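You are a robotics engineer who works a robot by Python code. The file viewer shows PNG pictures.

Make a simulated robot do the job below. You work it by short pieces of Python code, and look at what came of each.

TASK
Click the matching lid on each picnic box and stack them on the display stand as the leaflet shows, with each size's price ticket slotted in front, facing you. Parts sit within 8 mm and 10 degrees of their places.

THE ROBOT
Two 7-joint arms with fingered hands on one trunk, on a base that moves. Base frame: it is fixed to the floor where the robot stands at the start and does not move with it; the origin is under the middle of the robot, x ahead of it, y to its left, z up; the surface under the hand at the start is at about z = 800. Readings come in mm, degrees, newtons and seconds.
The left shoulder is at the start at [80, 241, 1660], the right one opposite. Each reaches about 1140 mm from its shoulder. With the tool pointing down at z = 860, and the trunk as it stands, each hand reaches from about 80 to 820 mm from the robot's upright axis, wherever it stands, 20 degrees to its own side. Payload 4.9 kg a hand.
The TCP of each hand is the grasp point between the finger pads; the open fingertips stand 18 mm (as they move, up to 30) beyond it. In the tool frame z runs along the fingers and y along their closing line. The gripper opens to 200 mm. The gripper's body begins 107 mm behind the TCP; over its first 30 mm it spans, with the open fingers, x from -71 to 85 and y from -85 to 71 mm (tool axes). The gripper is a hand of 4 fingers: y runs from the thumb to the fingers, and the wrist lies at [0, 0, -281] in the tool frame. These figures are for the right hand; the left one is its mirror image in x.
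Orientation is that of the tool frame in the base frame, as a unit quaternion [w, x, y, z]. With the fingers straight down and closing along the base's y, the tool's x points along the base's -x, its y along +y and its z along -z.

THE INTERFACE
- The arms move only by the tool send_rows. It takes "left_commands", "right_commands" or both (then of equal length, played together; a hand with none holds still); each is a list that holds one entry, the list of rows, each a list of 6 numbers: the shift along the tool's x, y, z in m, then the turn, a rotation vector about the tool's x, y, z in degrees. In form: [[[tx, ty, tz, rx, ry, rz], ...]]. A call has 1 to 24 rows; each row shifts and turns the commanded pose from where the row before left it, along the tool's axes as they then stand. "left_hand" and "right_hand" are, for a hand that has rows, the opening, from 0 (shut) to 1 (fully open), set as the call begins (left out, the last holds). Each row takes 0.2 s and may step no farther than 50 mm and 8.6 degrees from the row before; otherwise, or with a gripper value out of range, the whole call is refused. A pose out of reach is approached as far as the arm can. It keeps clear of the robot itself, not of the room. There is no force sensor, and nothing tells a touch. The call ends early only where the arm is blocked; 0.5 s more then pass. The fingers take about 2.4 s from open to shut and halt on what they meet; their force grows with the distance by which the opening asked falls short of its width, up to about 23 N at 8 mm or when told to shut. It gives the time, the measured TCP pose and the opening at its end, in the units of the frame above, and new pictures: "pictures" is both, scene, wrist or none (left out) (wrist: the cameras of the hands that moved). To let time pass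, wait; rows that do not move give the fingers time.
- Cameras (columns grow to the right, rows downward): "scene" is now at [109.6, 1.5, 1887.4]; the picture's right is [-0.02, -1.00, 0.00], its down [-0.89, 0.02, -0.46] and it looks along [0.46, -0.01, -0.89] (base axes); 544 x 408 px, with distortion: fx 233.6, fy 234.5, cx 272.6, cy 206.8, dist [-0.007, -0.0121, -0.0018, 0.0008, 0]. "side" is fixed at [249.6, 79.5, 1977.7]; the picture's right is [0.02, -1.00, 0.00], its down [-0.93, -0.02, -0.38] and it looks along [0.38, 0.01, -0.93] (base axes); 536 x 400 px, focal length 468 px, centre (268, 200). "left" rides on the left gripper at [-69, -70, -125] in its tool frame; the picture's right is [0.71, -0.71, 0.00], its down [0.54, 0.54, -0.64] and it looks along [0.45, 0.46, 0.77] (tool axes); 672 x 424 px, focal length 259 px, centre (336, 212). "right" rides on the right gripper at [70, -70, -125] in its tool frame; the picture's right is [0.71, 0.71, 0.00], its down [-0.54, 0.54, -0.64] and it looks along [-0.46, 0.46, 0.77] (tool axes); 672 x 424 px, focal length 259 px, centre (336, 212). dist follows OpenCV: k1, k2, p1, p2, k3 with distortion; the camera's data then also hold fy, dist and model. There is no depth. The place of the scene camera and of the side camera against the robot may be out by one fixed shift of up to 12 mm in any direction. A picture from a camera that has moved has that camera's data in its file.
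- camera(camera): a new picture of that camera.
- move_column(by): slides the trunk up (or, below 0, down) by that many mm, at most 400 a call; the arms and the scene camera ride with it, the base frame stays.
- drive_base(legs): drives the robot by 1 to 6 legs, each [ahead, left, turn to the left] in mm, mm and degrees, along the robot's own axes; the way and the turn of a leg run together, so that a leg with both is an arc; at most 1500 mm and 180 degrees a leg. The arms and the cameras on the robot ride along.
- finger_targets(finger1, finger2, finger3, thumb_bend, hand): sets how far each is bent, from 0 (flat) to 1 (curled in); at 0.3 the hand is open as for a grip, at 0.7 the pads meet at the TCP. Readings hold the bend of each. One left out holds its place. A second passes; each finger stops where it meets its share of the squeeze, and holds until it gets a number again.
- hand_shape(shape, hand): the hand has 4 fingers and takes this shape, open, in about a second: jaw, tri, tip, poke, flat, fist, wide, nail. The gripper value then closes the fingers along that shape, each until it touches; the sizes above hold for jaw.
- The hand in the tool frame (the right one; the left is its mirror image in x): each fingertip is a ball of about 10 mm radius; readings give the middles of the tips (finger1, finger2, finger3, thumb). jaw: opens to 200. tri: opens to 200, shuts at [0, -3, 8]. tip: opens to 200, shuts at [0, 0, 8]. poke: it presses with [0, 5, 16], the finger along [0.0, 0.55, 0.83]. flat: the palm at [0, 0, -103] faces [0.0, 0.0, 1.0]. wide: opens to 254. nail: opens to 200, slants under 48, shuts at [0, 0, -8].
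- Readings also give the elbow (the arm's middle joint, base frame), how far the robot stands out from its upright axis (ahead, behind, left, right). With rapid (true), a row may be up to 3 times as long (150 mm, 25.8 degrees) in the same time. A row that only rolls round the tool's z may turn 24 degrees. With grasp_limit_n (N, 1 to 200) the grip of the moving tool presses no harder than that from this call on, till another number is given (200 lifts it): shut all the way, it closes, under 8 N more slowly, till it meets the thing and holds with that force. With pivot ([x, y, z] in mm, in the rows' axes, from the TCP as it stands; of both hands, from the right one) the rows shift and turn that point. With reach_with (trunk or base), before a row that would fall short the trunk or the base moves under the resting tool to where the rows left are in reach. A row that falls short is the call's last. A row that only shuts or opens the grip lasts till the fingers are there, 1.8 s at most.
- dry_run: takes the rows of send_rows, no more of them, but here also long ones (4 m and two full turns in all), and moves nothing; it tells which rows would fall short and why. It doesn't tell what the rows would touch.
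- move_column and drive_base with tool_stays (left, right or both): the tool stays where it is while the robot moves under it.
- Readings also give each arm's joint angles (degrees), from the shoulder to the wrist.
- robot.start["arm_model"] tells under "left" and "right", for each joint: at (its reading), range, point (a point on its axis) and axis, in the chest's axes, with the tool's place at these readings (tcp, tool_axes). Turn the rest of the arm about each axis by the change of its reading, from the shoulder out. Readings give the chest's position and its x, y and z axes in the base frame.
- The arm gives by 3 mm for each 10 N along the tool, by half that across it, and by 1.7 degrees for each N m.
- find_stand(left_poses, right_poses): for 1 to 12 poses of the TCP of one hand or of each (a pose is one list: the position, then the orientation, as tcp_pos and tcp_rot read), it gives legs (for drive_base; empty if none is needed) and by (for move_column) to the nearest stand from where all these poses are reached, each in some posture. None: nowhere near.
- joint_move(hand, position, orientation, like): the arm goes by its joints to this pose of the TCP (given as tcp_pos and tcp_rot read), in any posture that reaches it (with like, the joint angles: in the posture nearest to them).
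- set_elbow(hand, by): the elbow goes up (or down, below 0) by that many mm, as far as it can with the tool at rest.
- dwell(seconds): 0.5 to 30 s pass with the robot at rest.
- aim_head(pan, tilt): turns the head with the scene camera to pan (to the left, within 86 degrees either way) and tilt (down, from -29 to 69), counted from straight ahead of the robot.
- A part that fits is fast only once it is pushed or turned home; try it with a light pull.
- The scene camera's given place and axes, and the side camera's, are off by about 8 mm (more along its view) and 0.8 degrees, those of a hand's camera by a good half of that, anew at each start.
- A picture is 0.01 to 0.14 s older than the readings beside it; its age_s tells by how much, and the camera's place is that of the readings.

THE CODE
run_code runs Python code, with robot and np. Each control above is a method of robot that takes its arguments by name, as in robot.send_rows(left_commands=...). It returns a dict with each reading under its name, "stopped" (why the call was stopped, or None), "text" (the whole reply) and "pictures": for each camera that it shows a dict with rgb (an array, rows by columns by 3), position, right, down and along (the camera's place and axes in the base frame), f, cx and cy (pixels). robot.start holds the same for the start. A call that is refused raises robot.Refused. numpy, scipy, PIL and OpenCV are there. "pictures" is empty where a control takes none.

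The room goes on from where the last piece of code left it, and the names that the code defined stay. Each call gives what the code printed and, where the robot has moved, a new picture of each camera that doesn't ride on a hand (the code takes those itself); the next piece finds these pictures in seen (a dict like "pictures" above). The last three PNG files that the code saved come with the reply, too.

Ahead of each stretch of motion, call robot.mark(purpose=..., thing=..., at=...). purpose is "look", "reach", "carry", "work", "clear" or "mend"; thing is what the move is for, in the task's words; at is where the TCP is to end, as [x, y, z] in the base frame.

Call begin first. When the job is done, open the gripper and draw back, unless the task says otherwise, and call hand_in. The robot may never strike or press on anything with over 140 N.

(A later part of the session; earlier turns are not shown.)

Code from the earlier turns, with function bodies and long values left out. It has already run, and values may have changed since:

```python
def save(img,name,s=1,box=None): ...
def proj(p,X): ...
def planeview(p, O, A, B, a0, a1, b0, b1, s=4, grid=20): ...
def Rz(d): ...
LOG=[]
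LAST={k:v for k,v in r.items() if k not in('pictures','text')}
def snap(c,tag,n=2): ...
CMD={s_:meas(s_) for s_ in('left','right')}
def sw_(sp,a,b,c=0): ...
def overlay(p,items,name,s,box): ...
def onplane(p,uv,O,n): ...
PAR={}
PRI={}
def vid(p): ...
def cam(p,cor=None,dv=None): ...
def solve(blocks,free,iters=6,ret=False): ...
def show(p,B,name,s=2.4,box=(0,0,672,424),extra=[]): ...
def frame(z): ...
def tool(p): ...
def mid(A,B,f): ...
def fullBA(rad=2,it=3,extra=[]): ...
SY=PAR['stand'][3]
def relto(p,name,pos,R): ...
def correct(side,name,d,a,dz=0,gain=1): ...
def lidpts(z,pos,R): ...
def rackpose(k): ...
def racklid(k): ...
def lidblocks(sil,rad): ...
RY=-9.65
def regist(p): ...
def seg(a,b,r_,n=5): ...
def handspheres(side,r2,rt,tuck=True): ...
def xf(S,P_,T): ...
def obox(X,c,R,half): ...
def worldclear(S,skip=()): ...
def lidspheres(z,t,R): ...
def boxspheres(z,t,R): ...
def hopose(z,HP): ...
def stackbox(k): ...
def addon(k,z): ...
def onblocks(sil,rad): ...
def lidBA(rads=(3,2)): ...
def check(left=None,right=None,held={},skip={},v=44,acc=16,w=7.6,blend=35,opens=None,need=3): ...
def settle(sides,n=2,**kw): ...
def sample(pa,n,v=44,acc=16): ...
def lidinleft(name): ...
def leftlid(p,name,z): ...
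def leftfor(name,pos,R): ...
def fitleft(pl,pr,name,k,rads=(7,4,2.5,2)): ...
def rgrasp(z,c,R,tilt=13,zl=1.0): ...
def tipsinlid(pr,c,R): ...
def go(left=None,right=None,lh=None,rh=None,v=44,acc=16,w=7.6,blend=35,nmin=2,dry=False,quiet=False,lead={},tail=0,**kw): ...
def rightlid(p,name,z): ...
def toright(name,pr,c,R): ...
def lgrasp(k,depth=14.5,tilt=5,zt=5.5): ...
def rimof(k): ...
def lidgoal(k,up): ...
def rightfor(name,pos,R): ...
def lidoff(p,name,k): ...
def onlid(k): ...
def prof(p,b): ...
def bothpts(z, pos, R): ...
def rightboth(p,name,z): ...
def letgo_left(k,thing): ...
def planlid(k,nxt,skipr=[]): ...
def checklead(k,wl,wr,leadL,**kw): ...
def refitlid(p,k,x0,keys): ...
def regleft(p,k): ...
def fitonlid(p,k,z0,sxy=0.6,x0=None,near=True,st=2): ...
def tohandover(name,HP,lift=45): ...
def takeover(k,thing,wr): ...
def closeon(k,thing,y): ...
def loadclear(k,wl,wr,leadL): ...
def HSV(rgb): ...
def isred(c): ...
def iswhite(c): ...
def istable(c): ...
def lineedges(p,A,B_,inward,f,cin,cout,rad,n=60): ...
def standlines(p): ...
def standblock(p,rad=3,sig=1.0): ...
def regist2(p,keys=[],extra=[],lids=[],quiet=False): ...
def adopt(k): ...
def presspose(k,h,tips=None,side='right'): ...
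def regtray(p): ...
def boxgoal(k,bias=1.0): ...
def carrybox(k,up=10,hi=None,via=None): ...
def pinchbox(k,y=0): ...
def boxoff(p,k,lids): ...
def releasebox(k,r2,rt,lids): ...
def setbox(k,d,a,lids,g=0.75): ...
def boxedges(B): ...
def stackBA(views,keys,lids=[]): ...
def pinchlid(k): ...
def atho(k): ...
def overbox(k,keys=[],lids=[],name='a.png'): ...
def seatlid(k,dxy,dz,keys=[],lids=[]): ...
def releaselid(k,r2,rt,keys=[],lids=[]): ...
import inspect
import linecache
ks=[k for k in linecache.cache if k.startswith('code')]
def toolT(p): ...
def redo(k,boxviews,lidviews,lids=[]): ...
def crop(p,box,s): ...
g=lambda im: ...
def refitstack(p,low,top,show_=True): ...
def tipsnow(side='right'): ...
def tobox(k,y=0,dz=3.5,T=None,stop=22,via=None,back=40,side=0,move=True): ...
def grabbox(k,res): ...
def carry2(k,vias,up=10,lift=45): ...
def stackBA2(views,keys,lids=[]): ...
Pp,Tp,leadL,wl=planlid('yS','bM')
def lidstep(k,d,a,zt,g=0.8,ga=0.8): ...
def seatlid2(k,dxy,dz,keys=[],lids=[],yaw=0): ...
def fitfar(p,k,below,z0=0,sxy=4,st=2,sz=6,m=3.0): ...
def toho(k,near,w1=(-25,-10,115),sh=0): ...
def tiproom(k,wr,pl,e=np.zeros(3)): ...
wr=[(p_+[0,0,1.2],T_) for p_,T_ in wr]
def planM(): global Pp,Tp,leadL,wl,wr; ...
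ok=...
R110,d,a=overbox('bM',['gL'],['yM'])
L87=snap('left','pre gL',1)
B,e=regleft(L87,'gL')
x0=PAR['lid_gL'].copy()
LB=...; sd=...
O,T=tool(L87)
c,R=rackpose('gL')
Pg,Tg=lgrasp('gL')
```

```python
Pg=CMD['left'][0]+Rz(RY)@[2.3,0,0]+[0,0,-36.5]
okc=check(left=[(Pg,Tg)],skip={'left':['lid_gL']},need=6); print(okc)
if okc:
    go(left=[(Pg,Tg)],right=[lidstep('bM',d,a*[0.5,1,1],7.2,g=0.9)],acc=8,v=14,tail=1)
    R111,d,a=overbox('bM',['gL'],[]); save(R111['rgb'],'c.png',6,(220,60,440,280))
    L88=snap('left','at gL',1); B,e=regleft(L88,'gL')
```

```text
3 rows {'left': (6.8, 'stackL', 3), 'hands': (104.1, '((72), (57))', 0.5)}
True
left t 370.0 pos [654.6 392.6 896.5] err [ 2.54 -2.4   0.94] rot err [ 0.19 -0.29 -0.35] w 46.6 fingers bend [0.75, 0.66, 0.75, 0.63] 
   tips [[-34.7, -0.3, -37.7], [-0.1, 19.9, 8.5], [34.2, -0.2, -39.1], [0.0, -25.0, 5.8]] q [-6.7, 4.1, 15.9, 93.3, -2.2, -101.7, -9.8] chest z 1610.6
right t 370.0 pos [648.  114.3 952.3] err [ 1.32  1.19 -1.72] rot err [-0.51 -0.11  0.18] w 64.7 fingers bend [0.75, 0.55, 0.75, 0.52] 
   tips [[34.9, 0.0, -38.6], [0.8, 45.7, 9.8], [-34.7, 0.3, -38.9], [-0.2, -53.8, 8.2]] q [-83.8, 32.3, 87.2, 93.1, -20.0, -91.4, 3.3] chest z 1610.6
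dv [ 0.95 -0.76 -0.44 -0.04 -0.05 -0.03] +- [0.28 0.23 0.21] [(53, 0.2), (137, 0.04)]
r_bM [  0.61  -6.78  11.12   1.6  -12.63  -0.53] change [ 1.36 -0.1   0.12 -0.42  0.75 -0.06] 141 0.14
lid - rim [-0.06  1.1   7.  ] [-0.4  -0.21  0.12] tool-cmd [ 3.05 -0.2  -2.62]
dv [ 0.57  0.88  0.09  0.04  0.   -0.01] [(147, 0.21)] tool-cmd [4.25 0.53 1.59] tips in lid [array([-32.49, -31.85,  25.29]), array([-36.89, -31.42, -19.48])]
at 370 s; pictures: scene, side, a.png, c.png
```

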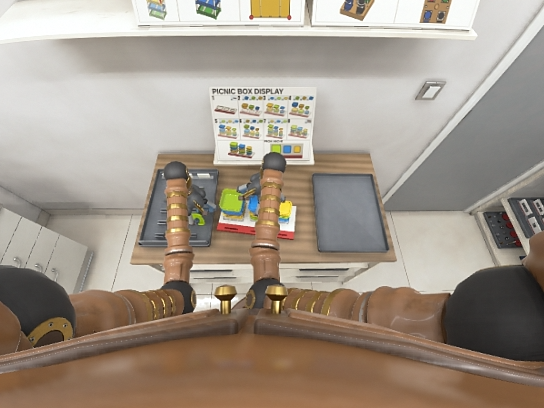

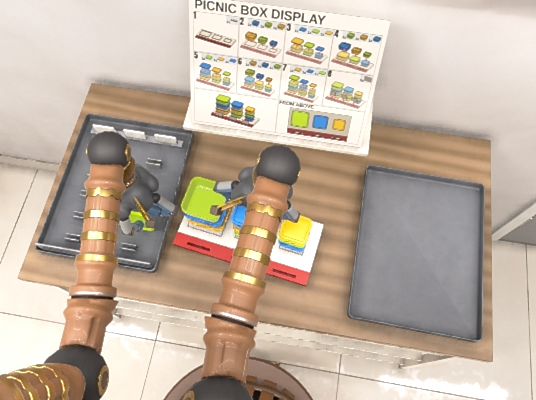

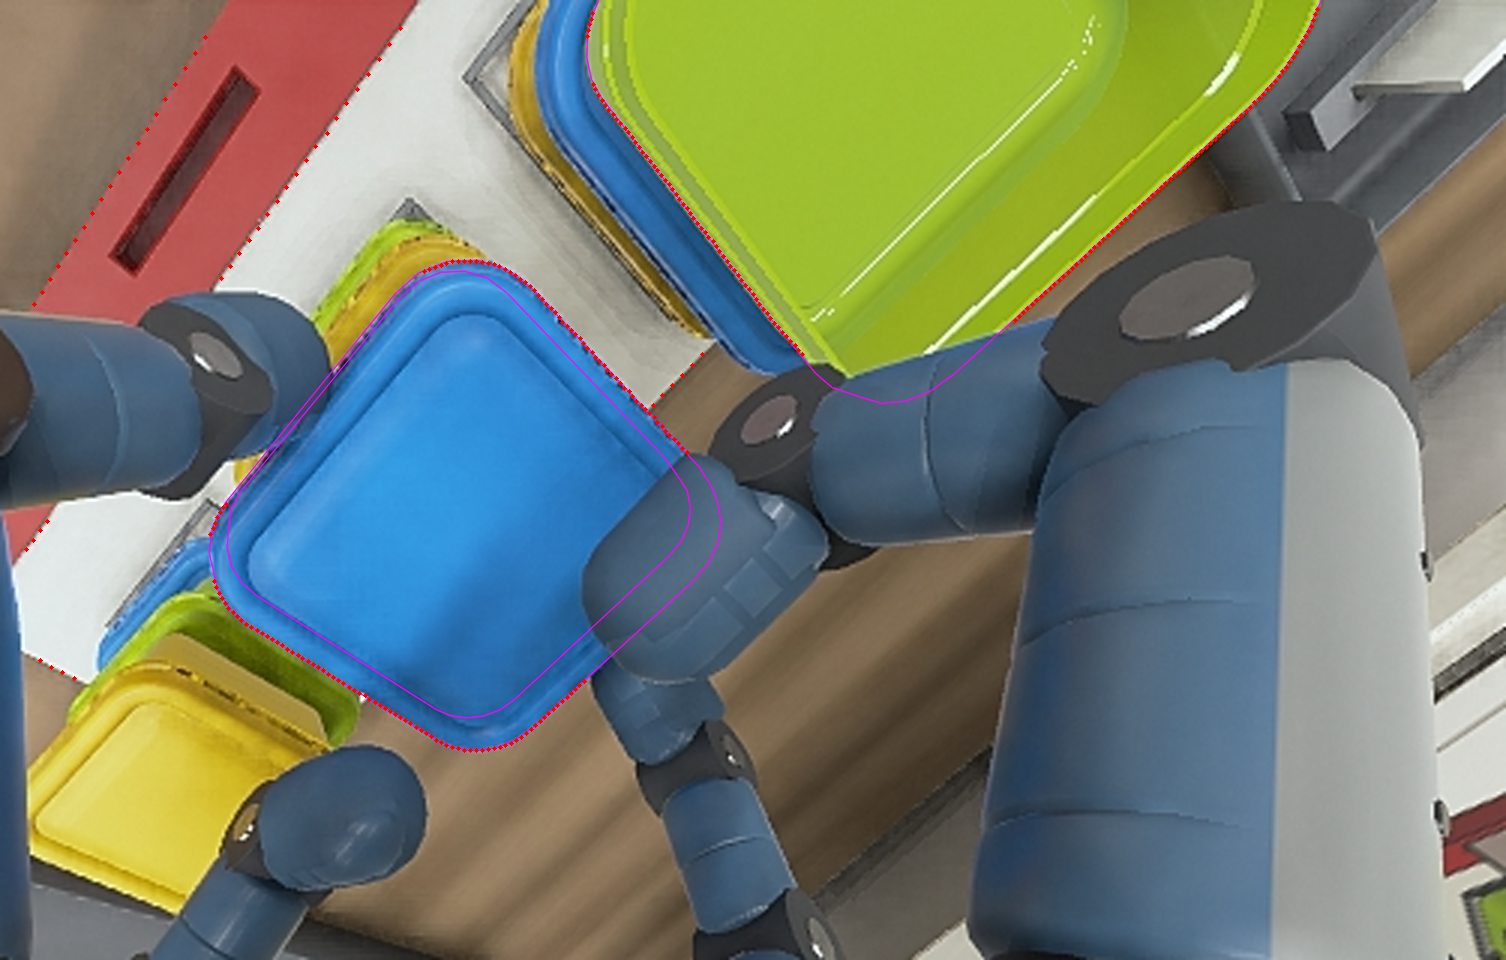

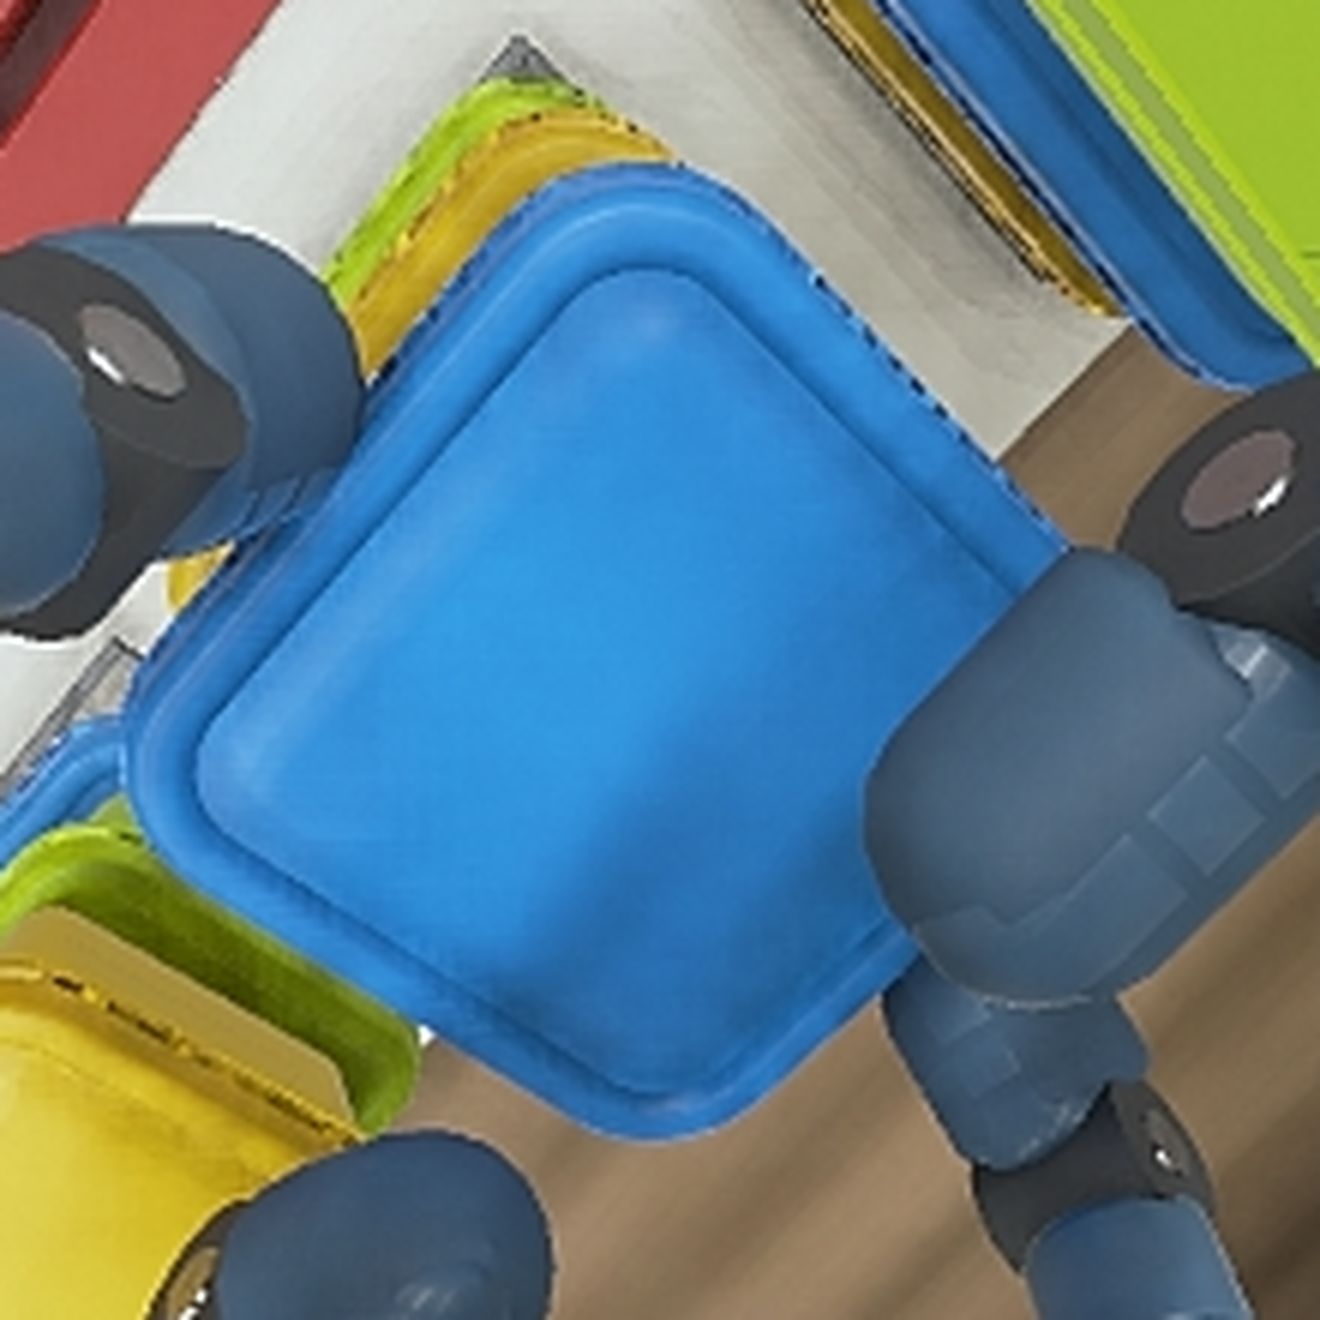

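```python
okL=pinchlid('gL')
robot.mark(purpose='carry',thing='blue middle lid',at=(CMD['right'][0]-[1,0,7]).round().tolist())
ok=seatlid2('bM',(-0.9,-0.5),-7.2,['gL'],[]); print(ok,okL,PAR['ol_bM'][:2]-frame('M')[:2])
```

```text
left t 371.3 pos [654.7 392.6 896.5] err [ 2.64 -2.4   0.94] rot err [ 0.26 -0.38 -0.52] w 42.5 fingers bend [0.75, 0.72, 0.75, 0.68] 
   tips [[-34.7, -0.3, -37.7], [0.5, 5.6, 5.3], [34.2, -0.2, -39.1], [-0.2, -13.4, 6.4]] q [-6.7, 4.0, 15.9, 93.4, -2.2, -101.7, -9.8] chest z 1610.5
l_gL [30.73 -5.48 40.09 -3.39 -1.44 -0.64] +- [0.27 0.21 0.47 0.16 0.34 0.15] n 123 med res 0.04
right t 372.6 pos [645.6 114.3 943.5] err [-0.18  1.69 -3.32] rot err [-0.42 -0.06  0.35] w 64.3 fingers bend [0.75, 0.55, 0.75, 0.52] 
   tips [[34.9, 0.0, -38.6], [0.8, 45.7, 9.8], [-34.7, 0.3, -38.9], [-0.2, -53.8, 8.2]] q [-84.0, 31.9, 87.5, 92.4, -19.5, -90.6, 3.4] chest z 1610.4
dv [ 0.77 -0.51  0.43 -0.07 -0.02  0.02] +- [0.3  0.22 0.22] [(54, 0.2), (132, 0.04)]
lid on box bM [-0.96  0.65  0.14  0.21 -0.89  0.34] +- [0.11 0.08 0.38 0.17 0.77 0.47] 175 0.21
lid in right [ 0.58 -6.15 11.22] [  2.01 -12.38  -0.84] tips in lid [array([ 1.04, 51.77,  3.16]), array([  0.54, -47.73,   1.2 ])]
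True True [-2.34  0.52]
at 373 s; pictures: scene, side, c.png, a.png
```

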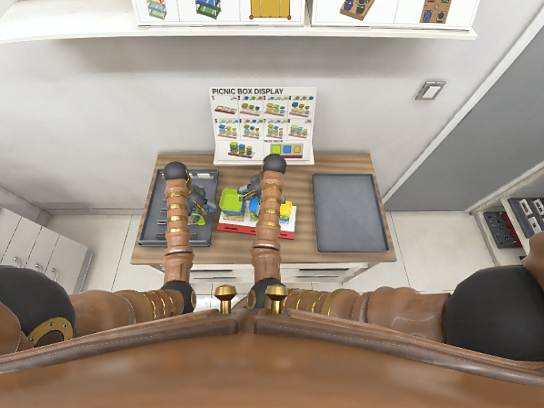

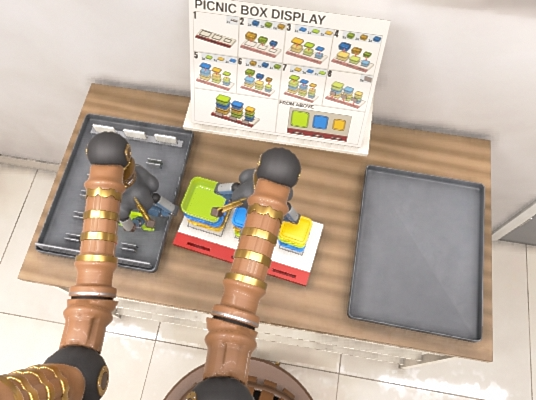

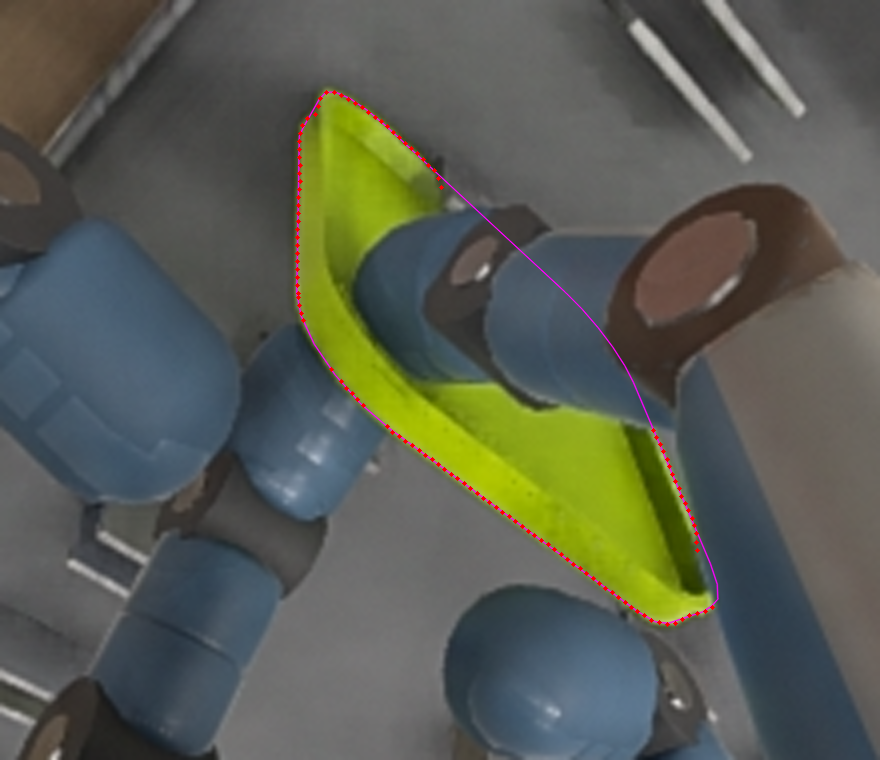

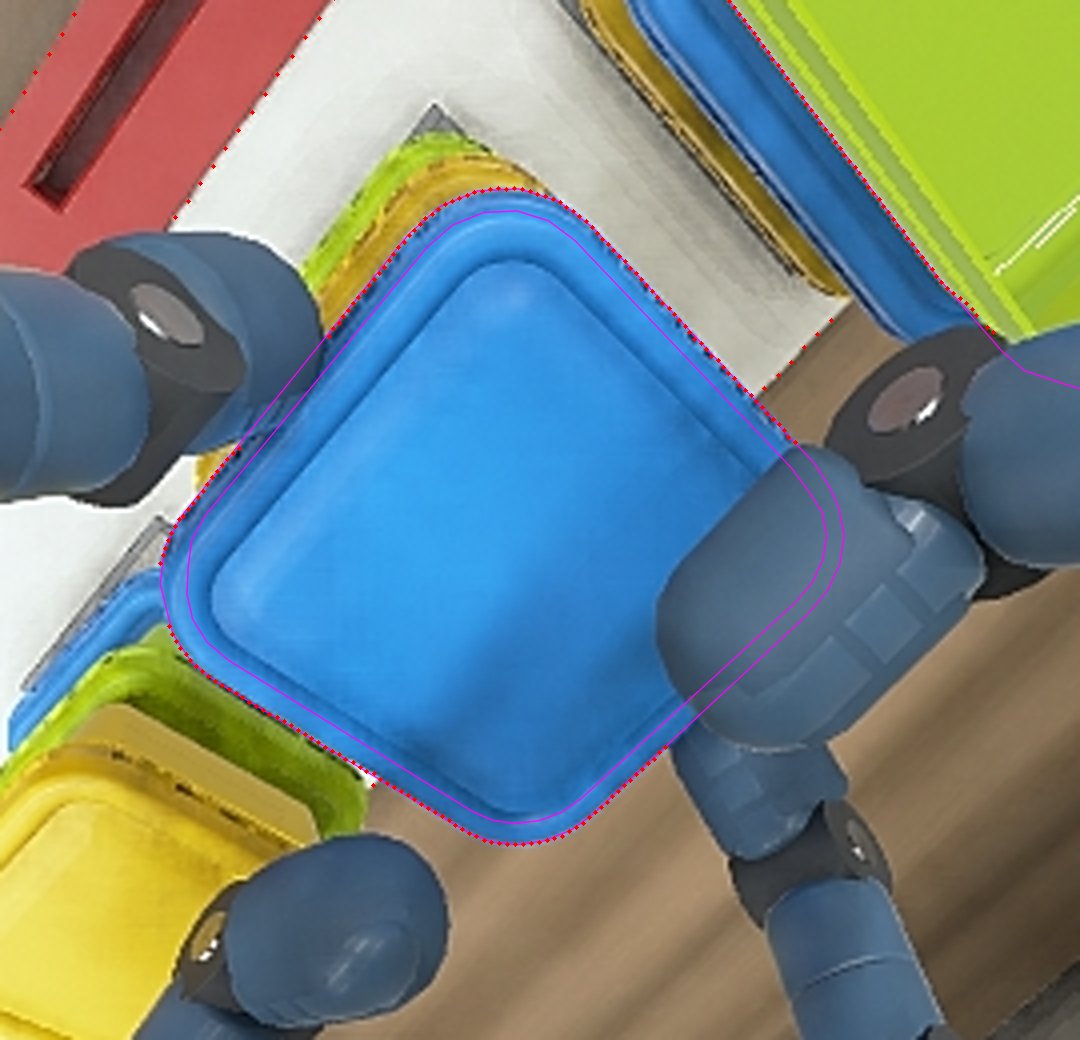

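```python
p0,T0=CMD['right']; robot.mark(purpose='carry',thing='blue middle lid',at=(p0+[3.3,-1,0]).round().tolist())
go(right=[(p0+[3.3,-1.0,0],T0)],nmin=2)
ok=releaselid('bM',64,63,['gL'],[]); print(ok)
if ok: ok,wr=toho('gL',['M'],(-25,10,150),sh=-1)
print(ok)
```

```text
right t 374.3 pos [648.3 113.4 945.8] err [-0.78  1.79 -1.02] rot err [-0.4   0.1   0.37] w 64.3 fingers bend [0.75, 0.55, 0.75, 0.52] 
   tips [[34.9, 0.0, -38.6], [0.8, 45.7, 9.8], [-34.7, 0.3, -38.9], [-0.2, -53.8, 8.2]] q [-83.2, 32.1, 87.0, 92.0, -19.7, -90.7, 3.3] chest z 1610.4
right t 375.5 pos [648.2 113.3 945.7] err [-0.88  1.69 -1.12] rot err [-0.4   0.1   0.37] w 71.6 fingers bend [0.75, 0.48, 0.75, 0.48] 
   tips [[34.9, 0.0, -38.6], [-0.6, 64.6, 8.5], [-34.7, 0.3, -38.9], [0.1, -64.8, 8.0]] q [-83.3, 32.1, 87.1, 92.1, -19.7, -90.6, 3.3] chest z 1610.5
dv [ 0.25  0.86 -0.37  0.01 -0.    0.04] +- [0.31 0.22 0.22] [(59, 0.21), (133, 0.03)]
lid on box bM [ 0.32  0.4   1.13  0.13 -0.47  0.59] +- [0.09 0.07 0.32 0.16 0.66 0.37] 202 0.21
lid in right [-0.5  -6.69  9.91] [  1.86 -12.39  -0.74] tips in lid [array([ 1.57, 71.2 ,  3.55]), array([ -1.13, -58.13,   0.2 ])]
bM off its frame by [-1.05  0.26 80.21 -0.34]
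True
18 rows {'left': (34.5, 'stackL', 0.5), 'right': (47.7, 'stackS', 0.5), 'hands': (52.2, '((10), (57))', 18), 'left load': (40.9, 'stackL', 9.5)}
20 rows: in reach
left t 380.1 pos [ 590.5  188.3 1073.4] err [-1.15 -2.79 -1.34] rot err [ 0.2  -0.01 -0.33] w 41.4 fingers bend [0.75, 0.72, 0.75, 0.68] 
   tips [[-34.7, -0.3, -37.7], [1.0, 6.8, 4.4], [34.2, -0.2, -39.1], [-0.6, -10.8, 5.1]] q [-0.9, -18.8, 13.0, 100.1, 97.0, -71.5, -99.6] chest z 1610.7
right t 380.1 pos [ 670.9  107.  1098.8] err [-1.2  3.  -2.2] rot err [-0.29 -0.22 -0.05] w 71.6 fingers bend [0.75, 0.48, 0.75, 0.48] 
   tips [[34.9, 0.0, -38.6], [-0.6, 64.6, 8.5], [-34.7, 0.3, -38.9], [0.1, -64.8, 8.0]] q [-70.2, 35.4, 61.0, 96.9, -33.4, -111.7, -29.2] chest z 1610.7
l_gL [ 30.69 -11.73  39.87   3.34  -1.58  -6.04] +- [0.56 0.68 0.88 0.18 0.19 0.24] [(122, np.float64(0.21)), (154, np.float64(0.01))] [ 0.01  0.58  0.24 -0.01 -0.01  0.01] [-0.01 -0.57 -0.3  -0.04  0.01  0.  ]
[ 635.7   164.37 1063.42] [ 1.28  6.14 -0.32] right tool-cmd [-0.15  2.51 -1.75]
6 rows {'right': (104.7, 'stackL', 6), 'hands': (16.0, '((8), (52))', 6)}
6 rows {'right': (105.4, 'stackL', 6), 'hands': (16.2, '((8), (52))', 6)}
True
at 380 s; pictures: scene, side, a.png, b.png
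```

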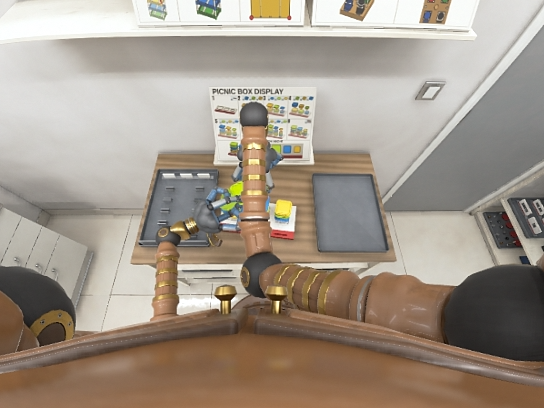

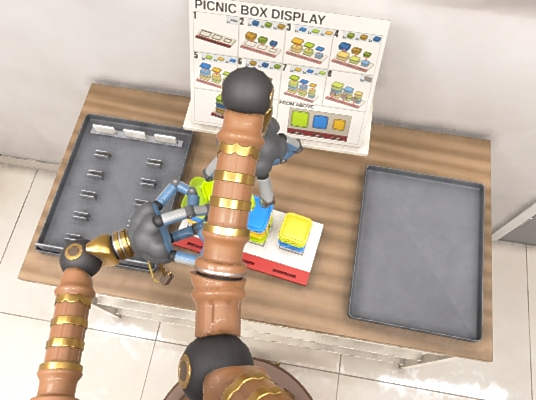

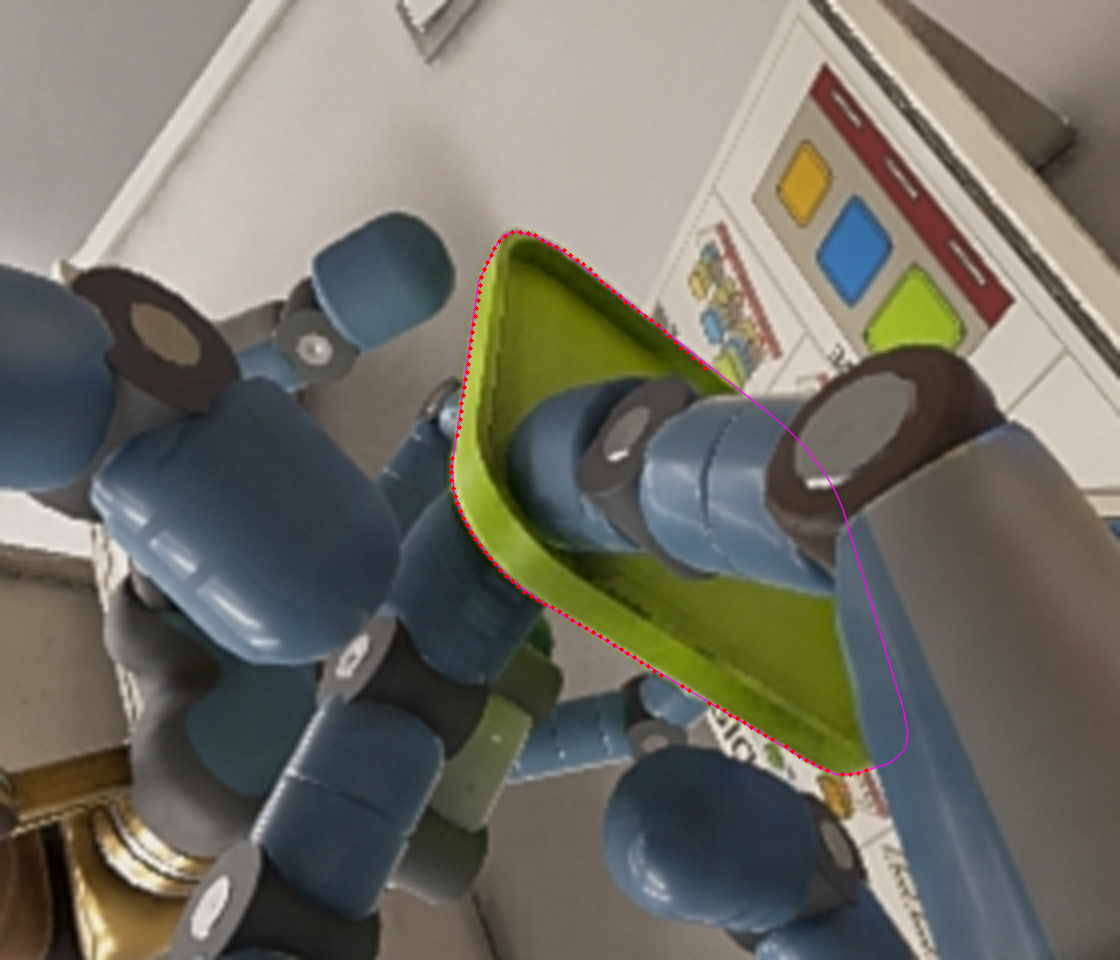

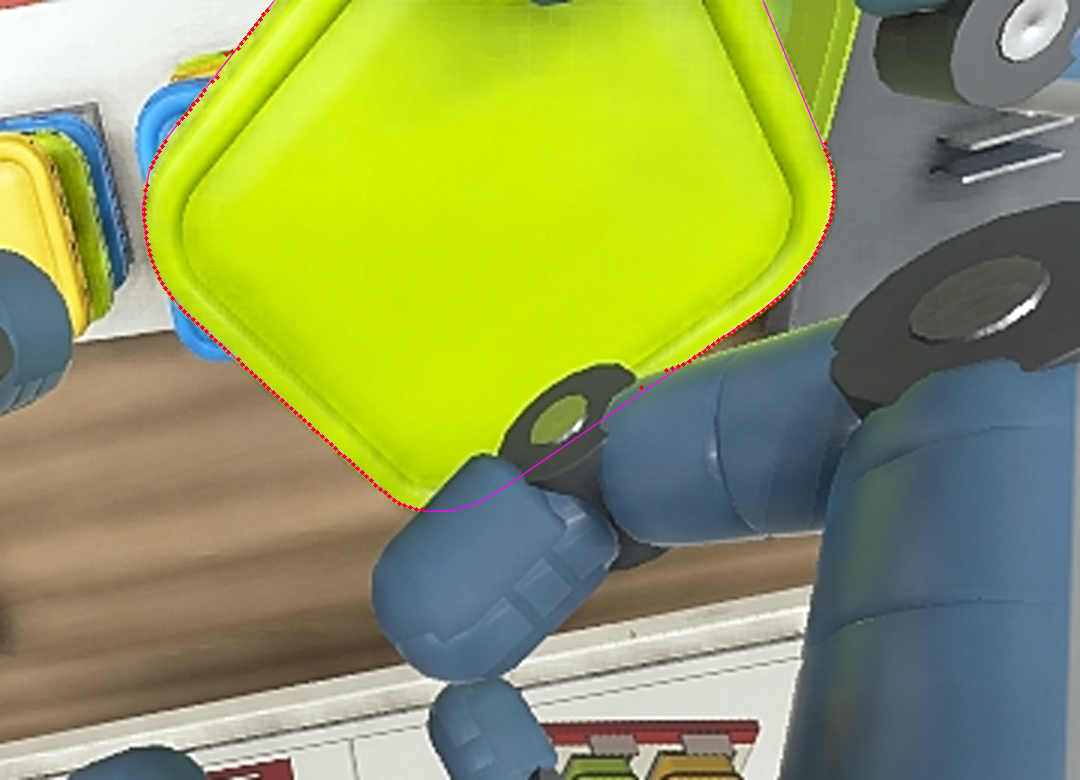

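```python
WR_gL=wr
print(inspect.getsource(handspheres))
print(handspheres('left',8,12).round())
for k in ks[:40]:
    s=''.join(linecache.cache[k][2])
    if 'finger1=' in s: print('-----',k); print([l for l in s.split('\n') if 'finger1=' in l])
print({k:np.round(v,1) for k,v in PAR.items() if k.startswith('pt_')}, PAR['stand'])
print(robot.start['arm_model']['left'])
```

```text
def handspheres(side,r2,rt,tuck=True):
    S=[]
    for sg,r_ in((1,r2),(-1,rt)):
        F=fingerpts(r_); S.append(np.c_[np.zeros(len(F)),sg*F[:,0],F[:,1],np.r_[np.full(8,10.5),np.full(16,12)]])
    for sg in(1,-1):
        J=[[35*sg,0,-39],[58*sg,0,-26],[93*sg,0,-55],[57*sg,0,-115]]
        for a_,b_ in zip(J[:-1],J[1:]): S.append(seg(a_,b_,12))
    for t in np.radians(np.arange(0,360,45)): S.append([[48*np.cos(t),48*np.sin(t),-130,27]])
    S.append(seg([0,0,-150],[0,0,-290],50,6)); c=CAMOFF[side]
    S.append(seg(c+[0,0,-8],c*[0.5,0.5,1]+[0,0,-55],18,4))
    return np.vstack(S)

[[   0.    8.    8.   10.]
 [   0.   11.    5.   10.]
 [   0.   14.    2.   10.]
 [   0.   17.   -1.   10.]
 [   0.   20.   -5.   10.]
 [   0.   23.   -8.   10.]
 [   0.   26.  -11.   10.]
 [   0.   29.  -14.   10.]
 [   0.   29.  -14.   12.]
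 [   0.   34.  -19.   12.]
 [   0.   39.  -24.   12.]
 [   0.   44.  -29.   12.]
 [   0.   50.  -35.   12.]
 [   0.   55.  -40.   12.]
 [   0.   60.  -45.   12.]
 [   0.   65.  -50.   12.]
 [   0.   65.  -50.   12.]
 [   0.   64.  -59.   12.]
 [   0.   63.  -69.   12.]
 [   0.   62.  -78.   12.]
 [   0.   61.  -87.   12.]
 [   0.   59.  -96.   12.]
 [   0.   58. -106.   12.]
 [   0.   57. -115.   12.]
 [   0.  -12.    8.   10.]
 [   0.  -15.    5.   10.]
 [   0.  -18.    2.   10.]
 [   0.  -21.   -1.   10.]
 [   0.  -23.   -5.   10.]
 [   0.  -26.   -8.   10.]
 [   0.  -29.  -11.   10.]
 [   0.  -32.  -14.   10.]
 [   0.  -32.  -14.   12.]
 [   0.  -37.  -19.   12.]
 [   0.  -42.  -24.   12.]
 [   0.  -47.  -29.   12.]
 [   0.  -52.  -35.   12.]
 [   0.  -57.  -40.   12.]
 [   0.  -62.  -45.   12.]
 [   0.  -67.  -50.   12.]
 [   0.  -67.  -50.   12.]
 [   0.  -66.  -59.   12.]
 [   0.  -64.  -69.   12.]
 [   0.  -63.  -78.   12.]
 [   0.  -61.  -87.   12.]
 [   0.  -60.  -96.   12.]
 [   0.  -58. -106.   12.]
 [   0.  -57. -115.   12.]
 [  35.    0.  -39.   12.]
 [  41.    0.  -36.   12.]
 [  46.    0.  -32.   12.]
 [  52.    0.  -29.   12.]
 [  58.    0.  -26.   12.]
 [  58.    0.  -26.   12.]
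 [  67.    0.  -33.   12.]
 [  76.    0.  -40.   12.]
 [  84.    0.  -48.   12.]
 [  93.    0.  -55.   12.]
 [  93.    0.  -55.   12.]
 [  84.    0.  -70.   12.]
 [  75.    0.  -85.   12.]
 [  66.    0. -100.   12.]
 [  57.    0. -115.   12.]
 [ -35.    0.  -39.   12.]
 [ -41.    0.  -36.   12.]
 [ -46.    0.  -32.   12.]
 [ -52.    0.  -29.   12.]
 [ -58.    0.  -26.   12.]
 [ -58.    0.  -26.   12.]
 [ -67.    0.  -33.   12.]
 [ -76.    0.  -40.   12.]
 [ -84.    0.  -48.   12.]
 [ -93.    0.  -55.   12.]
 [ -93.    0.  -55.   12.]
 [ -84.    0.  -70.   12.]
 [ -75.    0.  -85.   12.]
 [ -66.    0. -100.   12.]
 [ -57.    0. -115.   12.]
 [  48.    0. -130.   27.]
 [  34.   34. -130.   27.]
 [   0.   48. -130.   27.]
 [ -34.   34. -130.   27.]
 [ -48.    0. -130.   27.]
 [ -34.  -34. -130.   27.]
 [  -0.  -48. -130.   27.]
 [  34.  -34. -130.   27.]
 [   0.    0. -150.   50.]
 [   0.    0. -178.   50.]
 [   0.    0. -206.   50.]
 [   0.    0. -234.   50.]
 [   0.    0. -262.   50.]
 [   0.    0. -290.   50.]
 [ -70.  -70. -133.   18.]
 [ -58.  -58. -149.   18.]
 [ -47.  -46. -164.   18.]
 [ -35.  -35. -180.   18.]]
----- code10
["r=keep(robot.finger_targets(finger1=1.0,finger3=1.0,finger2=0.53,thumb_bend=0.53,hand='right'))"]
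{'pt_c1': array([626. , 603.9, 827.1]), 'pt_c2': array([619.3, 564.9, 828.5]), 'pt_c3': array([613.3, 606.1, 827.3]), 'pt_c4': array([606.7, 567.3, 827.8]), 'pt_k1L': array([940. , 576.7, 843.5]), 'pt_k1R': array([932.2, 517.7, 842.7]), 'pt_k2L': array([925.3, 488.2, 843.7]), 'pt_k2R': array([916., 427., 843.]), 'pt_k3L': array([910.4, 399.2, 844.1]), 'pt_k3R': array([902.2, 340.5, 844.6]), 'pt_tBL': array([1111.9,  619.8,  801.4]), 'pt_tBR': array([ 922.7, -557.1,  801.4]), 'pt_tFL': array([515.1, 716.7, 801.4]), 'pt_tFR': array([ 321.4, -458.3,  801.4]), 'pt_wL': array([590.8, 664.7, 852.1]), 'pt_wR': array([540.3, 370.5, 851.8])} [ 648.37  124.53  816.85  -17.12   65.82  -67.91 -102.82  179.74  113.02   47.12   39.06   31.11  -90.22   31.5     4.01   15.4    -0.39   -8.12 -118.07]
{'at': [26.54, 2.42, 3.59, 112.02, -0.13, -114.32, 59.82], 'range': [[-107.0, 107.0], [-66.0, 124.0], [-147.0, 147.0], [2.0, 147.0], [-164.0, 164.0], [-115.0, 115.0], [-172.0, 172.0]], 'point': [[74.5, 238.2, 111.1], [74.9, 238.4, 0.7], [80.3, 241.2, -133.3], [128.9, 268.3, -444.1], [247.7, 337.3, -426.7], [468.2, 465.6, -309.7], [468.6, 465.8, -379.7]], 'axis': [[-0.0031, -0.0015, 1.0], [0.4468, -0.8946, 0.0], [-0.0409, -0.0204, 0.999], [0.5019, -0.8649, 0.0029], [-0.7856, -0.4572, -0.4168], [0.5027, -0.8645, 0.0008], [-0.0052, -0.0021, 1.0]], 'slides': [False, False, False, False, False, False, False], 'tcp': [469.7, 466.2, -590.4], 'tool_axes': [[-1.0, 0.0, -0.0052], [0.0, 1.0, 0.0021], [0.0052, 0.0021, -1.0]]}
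at 380 s; pictures: none, as the robot has not moved
```

```python
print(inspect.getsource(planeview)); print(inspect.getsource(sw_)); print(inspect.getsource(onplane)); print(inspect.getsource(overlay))
def slotpts(z,c=0,ha=4.01,hb=31.5):
    b={'L':113.02,'M':-8.12,'S':-118.07}[z]
    return np.array([sw_(PAR['stand'],-90.22+sa*ha,b+sb*hb,c) for sa,sb in((-1,-1),(-1,1),(1,1),(1,-1))])
best=[]
for i,p in enumerate(LOG):
    if p['cam'] not in('left','right'): continue
    try:
        cm=cam(p)
    except Exception: continue
    for z in 'LMS':
        X=slotpts(z); U=proj(cm,X); v=X.mean(0)-cm['position']
        if v@cm['along']>0 and (U>2).all() and (U[:,0]<670).all() and (U[:,1]<422).all():
            best.append((np.linalg.norm(U[0]-U[3]),i,z,(Rz(SY).T@(-v)).round().tolist(),p['tag']))
best.sort(reverse=True)
for b in best[:25]: print(b)
```

```text
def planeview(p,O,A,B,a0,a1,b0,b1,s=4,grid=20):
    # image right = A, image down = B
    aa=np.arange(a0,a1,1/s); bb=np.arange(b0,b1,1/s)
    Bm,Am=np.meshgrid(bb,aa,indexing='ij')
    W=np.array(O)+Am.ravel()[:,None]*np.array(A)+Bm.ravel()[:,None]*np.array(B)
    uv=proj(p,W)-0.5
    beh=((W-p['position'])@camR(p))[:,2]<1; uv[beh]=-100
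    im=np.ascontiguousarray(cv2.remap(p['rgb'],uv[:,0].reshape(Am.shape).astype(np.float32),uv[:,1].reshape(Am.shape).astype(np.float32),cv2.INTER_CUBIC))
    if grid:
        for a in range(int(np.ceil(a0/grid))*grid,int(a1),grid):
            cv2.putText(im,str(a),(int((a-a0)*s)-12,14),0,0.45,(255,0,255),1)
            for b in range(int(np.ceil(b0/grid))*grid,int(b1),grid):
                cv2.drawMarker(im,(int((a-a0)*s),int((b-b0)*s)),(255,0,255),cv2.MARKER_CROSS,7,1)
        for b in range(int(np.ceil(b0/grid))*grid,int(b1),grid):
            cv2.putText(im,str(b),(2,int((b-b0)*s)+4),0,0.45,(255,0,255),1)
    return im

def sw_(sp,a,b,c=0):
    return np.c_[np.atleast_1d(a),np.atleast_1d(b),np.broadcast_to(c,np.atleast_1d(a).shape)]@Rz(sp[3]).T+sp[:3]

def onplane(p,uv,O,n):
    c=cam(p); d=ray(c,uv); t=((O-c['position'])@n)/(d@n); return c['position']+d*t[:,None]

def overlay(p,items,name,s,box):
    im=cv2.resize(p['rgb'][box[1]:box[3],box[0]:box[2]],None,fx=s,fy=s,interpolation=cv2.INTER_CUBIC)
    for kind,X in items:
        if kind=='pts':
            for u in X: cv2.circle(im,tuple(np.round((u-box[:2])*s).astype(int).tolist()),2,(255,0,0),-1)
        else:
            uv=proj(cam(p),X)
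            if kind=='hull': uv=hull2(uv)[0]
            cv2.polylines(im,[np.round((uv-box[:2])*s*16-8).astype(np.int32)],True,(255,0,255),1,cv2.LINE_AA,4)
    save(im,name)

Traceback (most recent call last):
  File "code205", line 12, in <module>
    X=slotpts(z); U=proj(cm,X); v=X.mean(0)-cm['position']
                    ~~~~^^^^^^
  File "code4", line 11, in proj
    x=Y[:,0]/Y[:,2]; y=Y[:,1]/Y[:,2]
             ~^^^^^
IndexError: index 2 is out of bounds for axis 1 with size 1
at 380 s; pictures: none, as the robot has not moved
```

```python
def slotpts(z,c=0,ha=4.01,hb=31.5):
    b={'L':113.02,'M':-8.12,'S':-118.07}[z]
    return np.vstack([sw_(PAR['stand'],-90.22+sa*ha,b+sb*hb,c) for sa,sb in((-1,-1),(-1,1),(1,1),(1,-1))])
best=[]
for i,p in enumerate(LOG):
    if p['cam'] not in('left','right'): continue
    try: cm=cam(p)
    except Exception: continue
    for z in 'LMS':
        X=slotpts(z); U=proj(cm,X); v=X.mean(0)-cm['position']
        if v@cm['along']>0 and (U>2).all() and (U[:,0]<670).all() and (U[:,1]<422).all():
            best.append((round(np.linalg.norm(U[0]-U[3]),1),i,z,(Rz(SY).T@(-v)).round().tolist(),p['tag']))
best.sort(reverse=True)
for b in best[:14]: print(b)
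ims=[]
for _,i,z,_,_ in best[:40:8]:
    O=slotpts(z).mean(0); ims.append(planeview(cam(LOG[i]),O,Rz(SY)[:,1]*-1,Rz(SY)[:,0]*-1,-40,40,-10,10,s=14,grid=4)); print(i,z)
save(np.vstack(ims),'a.png',1)
```

```text
(np.float64(18.1), 91, 'M', [16.0, 36.0, 166.0], 'rel lid gM')
(np.float64(18.1), 90, 'M', [17.0, 37.0, 168.0], 'seat3 gM')
(np.float64(16.7), 87, 'M', [29.0, 37.0, 177.0], 'seat gM')
(np.float64(16.5), 89, 'M', [25.0, 38.0, 176.0], 'seat2 gM')
(np.float64(16.0), 110, 'M', [4.0, 68.0, 166.0], 'pressing gM')
(np.float64(15.6), 85, 'M', [27.0, 38.0, 189.0], 'preplace lid gM')
(np.float64(15.6), 36, 'L', [20.0, 67.0, 162.0], 'rel yL')
(np.float64(15.4), 114, 'M', [23.0, 66.0, 169.0], 'gM down')
(np.float64(15.3), 91, 'S', [16.0, 146.0, 166.0], 'rel lid gM')
(np.float64(15.3), 90, 'S', [17.0, 147.0, 168.0], 'seat3 gM')
(np.float64(15.2), 112, 'M', [21.0, 67.0, 170.0], 'pinched gM')
(np.float64(15.2), 105, 'L', [19.0, 39.0, 181.0], 'rel lid yL')
(np.float64(14.8), 34, 'L', [23.0, 64.0, 175.0], 'preplace yL')
(np.float64(14.7), 104, 'L', [15.0, 40.0, 183.0], 'seat yL')
91 M
91 S
108 M
89 S
196 M
at 380 s; pictures: a.png
```

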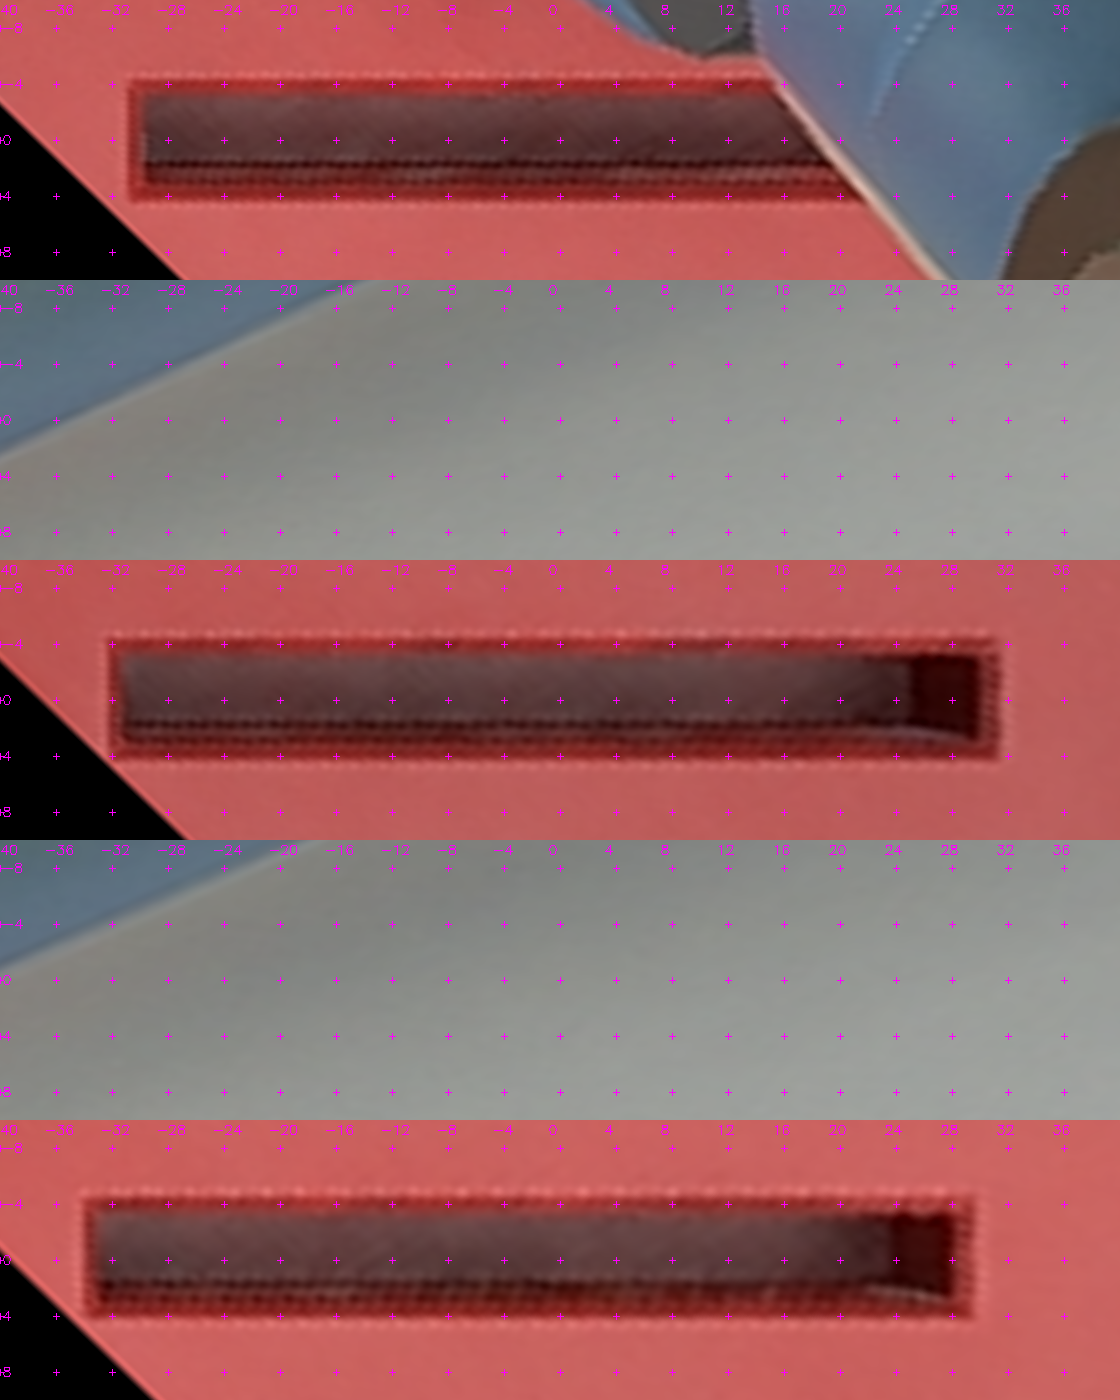

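```python
def tk(i): return (PAR['pt_k%dL'%i]+PAR['pt_k%dR'%i])/2
print(RY,[tk(i) for i in(1,2,3)])
best=[]
for i,p in enumerate(LOG):
    if p['cam'] not in('left','right'): continue
    try: cm=cam(p)
    except Exception: continue
    for j in(1,2,3):
        c=tk(j); X=np.array([c+Rz(RY)@[a,b,0] for a,b in((-2,-30),(2,-30),(2,30),(-2,30))]); U=proj(cm,X); v=c-cm['position']
        if v@cm['along']>0 and (U>2).all() and (U[:,0]<670).all() and (U[:,1]<422).all():
            best.append((round(float(np.linalg.norm(U[0]-U[1])),1),i,j,(Rz(RY).T@(-v)).round().tolist(),p['tag'],p['cam']))
best.sort(reverse=True)
for b in best[:22]: print(b)
```

```text
-9.65 [array([936.1 , 547.2 , 843.11]), array([920.63, 457.6 , 843.35]), array([906.28, 369.86, 844.3 ])]
(5.8, 221, 3, [-132.0, 78.0, 192.0], 'pre yS', 'left')
(5.8, 178, 3, [-132.0, 78.0, 192.0], 'pre yS', 'left')
(5.7, 182, 3, [-133.0, 78.0, 192.0], 'look', 'left')
(4.8, 224, 2, [-130.0, -12.0, 157.0], 'grip yS', 'left')
(4.8, 222, 2, [-131.0, -11.0, 157.0], 'at yS', 'left')
(4.4, 221, 2, [-131.0, -11.0, 193.0], 'pre yS', 'left')
(4.4, 182, 2, [-133.0, -11.0, 193.0], 'look', 'left')
(4.4, 178, 2, [-131.0, -11.0, 193.0], 'pre yS', 'left')
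(4.3, 136, 3, [-130.0, -69.0, 154.0], 'grip gS', 'left')
(4.2, 146, 3, [-188.0, 74.0, 207.0], 'pre yM', 'left')
(4.1, 224, 1, [-130.0, -103.0, 157.0], 'grip yS', 'left')
(4.0, 222, 1, [-131.0, -102.0, 158.0], 'at yS', 'left')
(4.0, 134, 3, [-129.0, -70.0, 186.0], 'pre gS', 'left')
(3.8, 136, 2, [-129.0, -158.0, 155.0], 'grip gS', 'left')
(3.7, 221, 1, [-131.0, -102.0, 193.0], 'pre yS', 'left')
(3.7, 182, 1, [-133.0, -102.0, 193.0], 'look', 'left')
(3.7, 178, 1, [-132.0, -101.0, 193.0], 'pre yS', 'left')
(3.6, 148, 2, [-191.0, -15.0, 172.0], 'at yM', 'left')
(3.5, 151, 2, [-193.0, -15.0, 172.0], 'grip yM', 'left')
(3.5, 134, 2, [-129.0, -159.0, 187.0], 'pre gS', 'left')
(3.4, 146, 2, [-188.0, -15.0, 208.0], 'pre yM', 'left')
(3.4, 136, 1, [-129.0, -249.0, 155.0], 'grip gS', 'left')
at 380 s; pictures: none, as the robot has not moved
```

```python
ims=[]
for i,j in((221,3),(224,2),(136,3)):
    ims.append(planeview(cam(LOG[i]),tk(j),Rz(RY)[:,1]*-1,Rz(RY)[:,0]*-1,-45,45,-8,14,s=14,grid=4))
save(np.vstack(ims),'a.png',1)
ims=[]
for i,j in((221,3),(224,2),(136,3),(151,2)):
    ims.append(planeview(cam(LOG[i]),tk(j)-Rz(RY)[:,0]*2,Rz(RY)[:,1]*-1,np.array([0,0,-1.]),-45,45,-8,60,s=7,grid=10))
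save(np.vstack([np.hstack(ims[:2]),np.hstack(ims[2:])]),'b.png',1)
save(LOG[221]['rgb'],'c.png',7,(0,0,200,140))
```

```text
at 380 s; pictures: a.png, b.png, c.png
```

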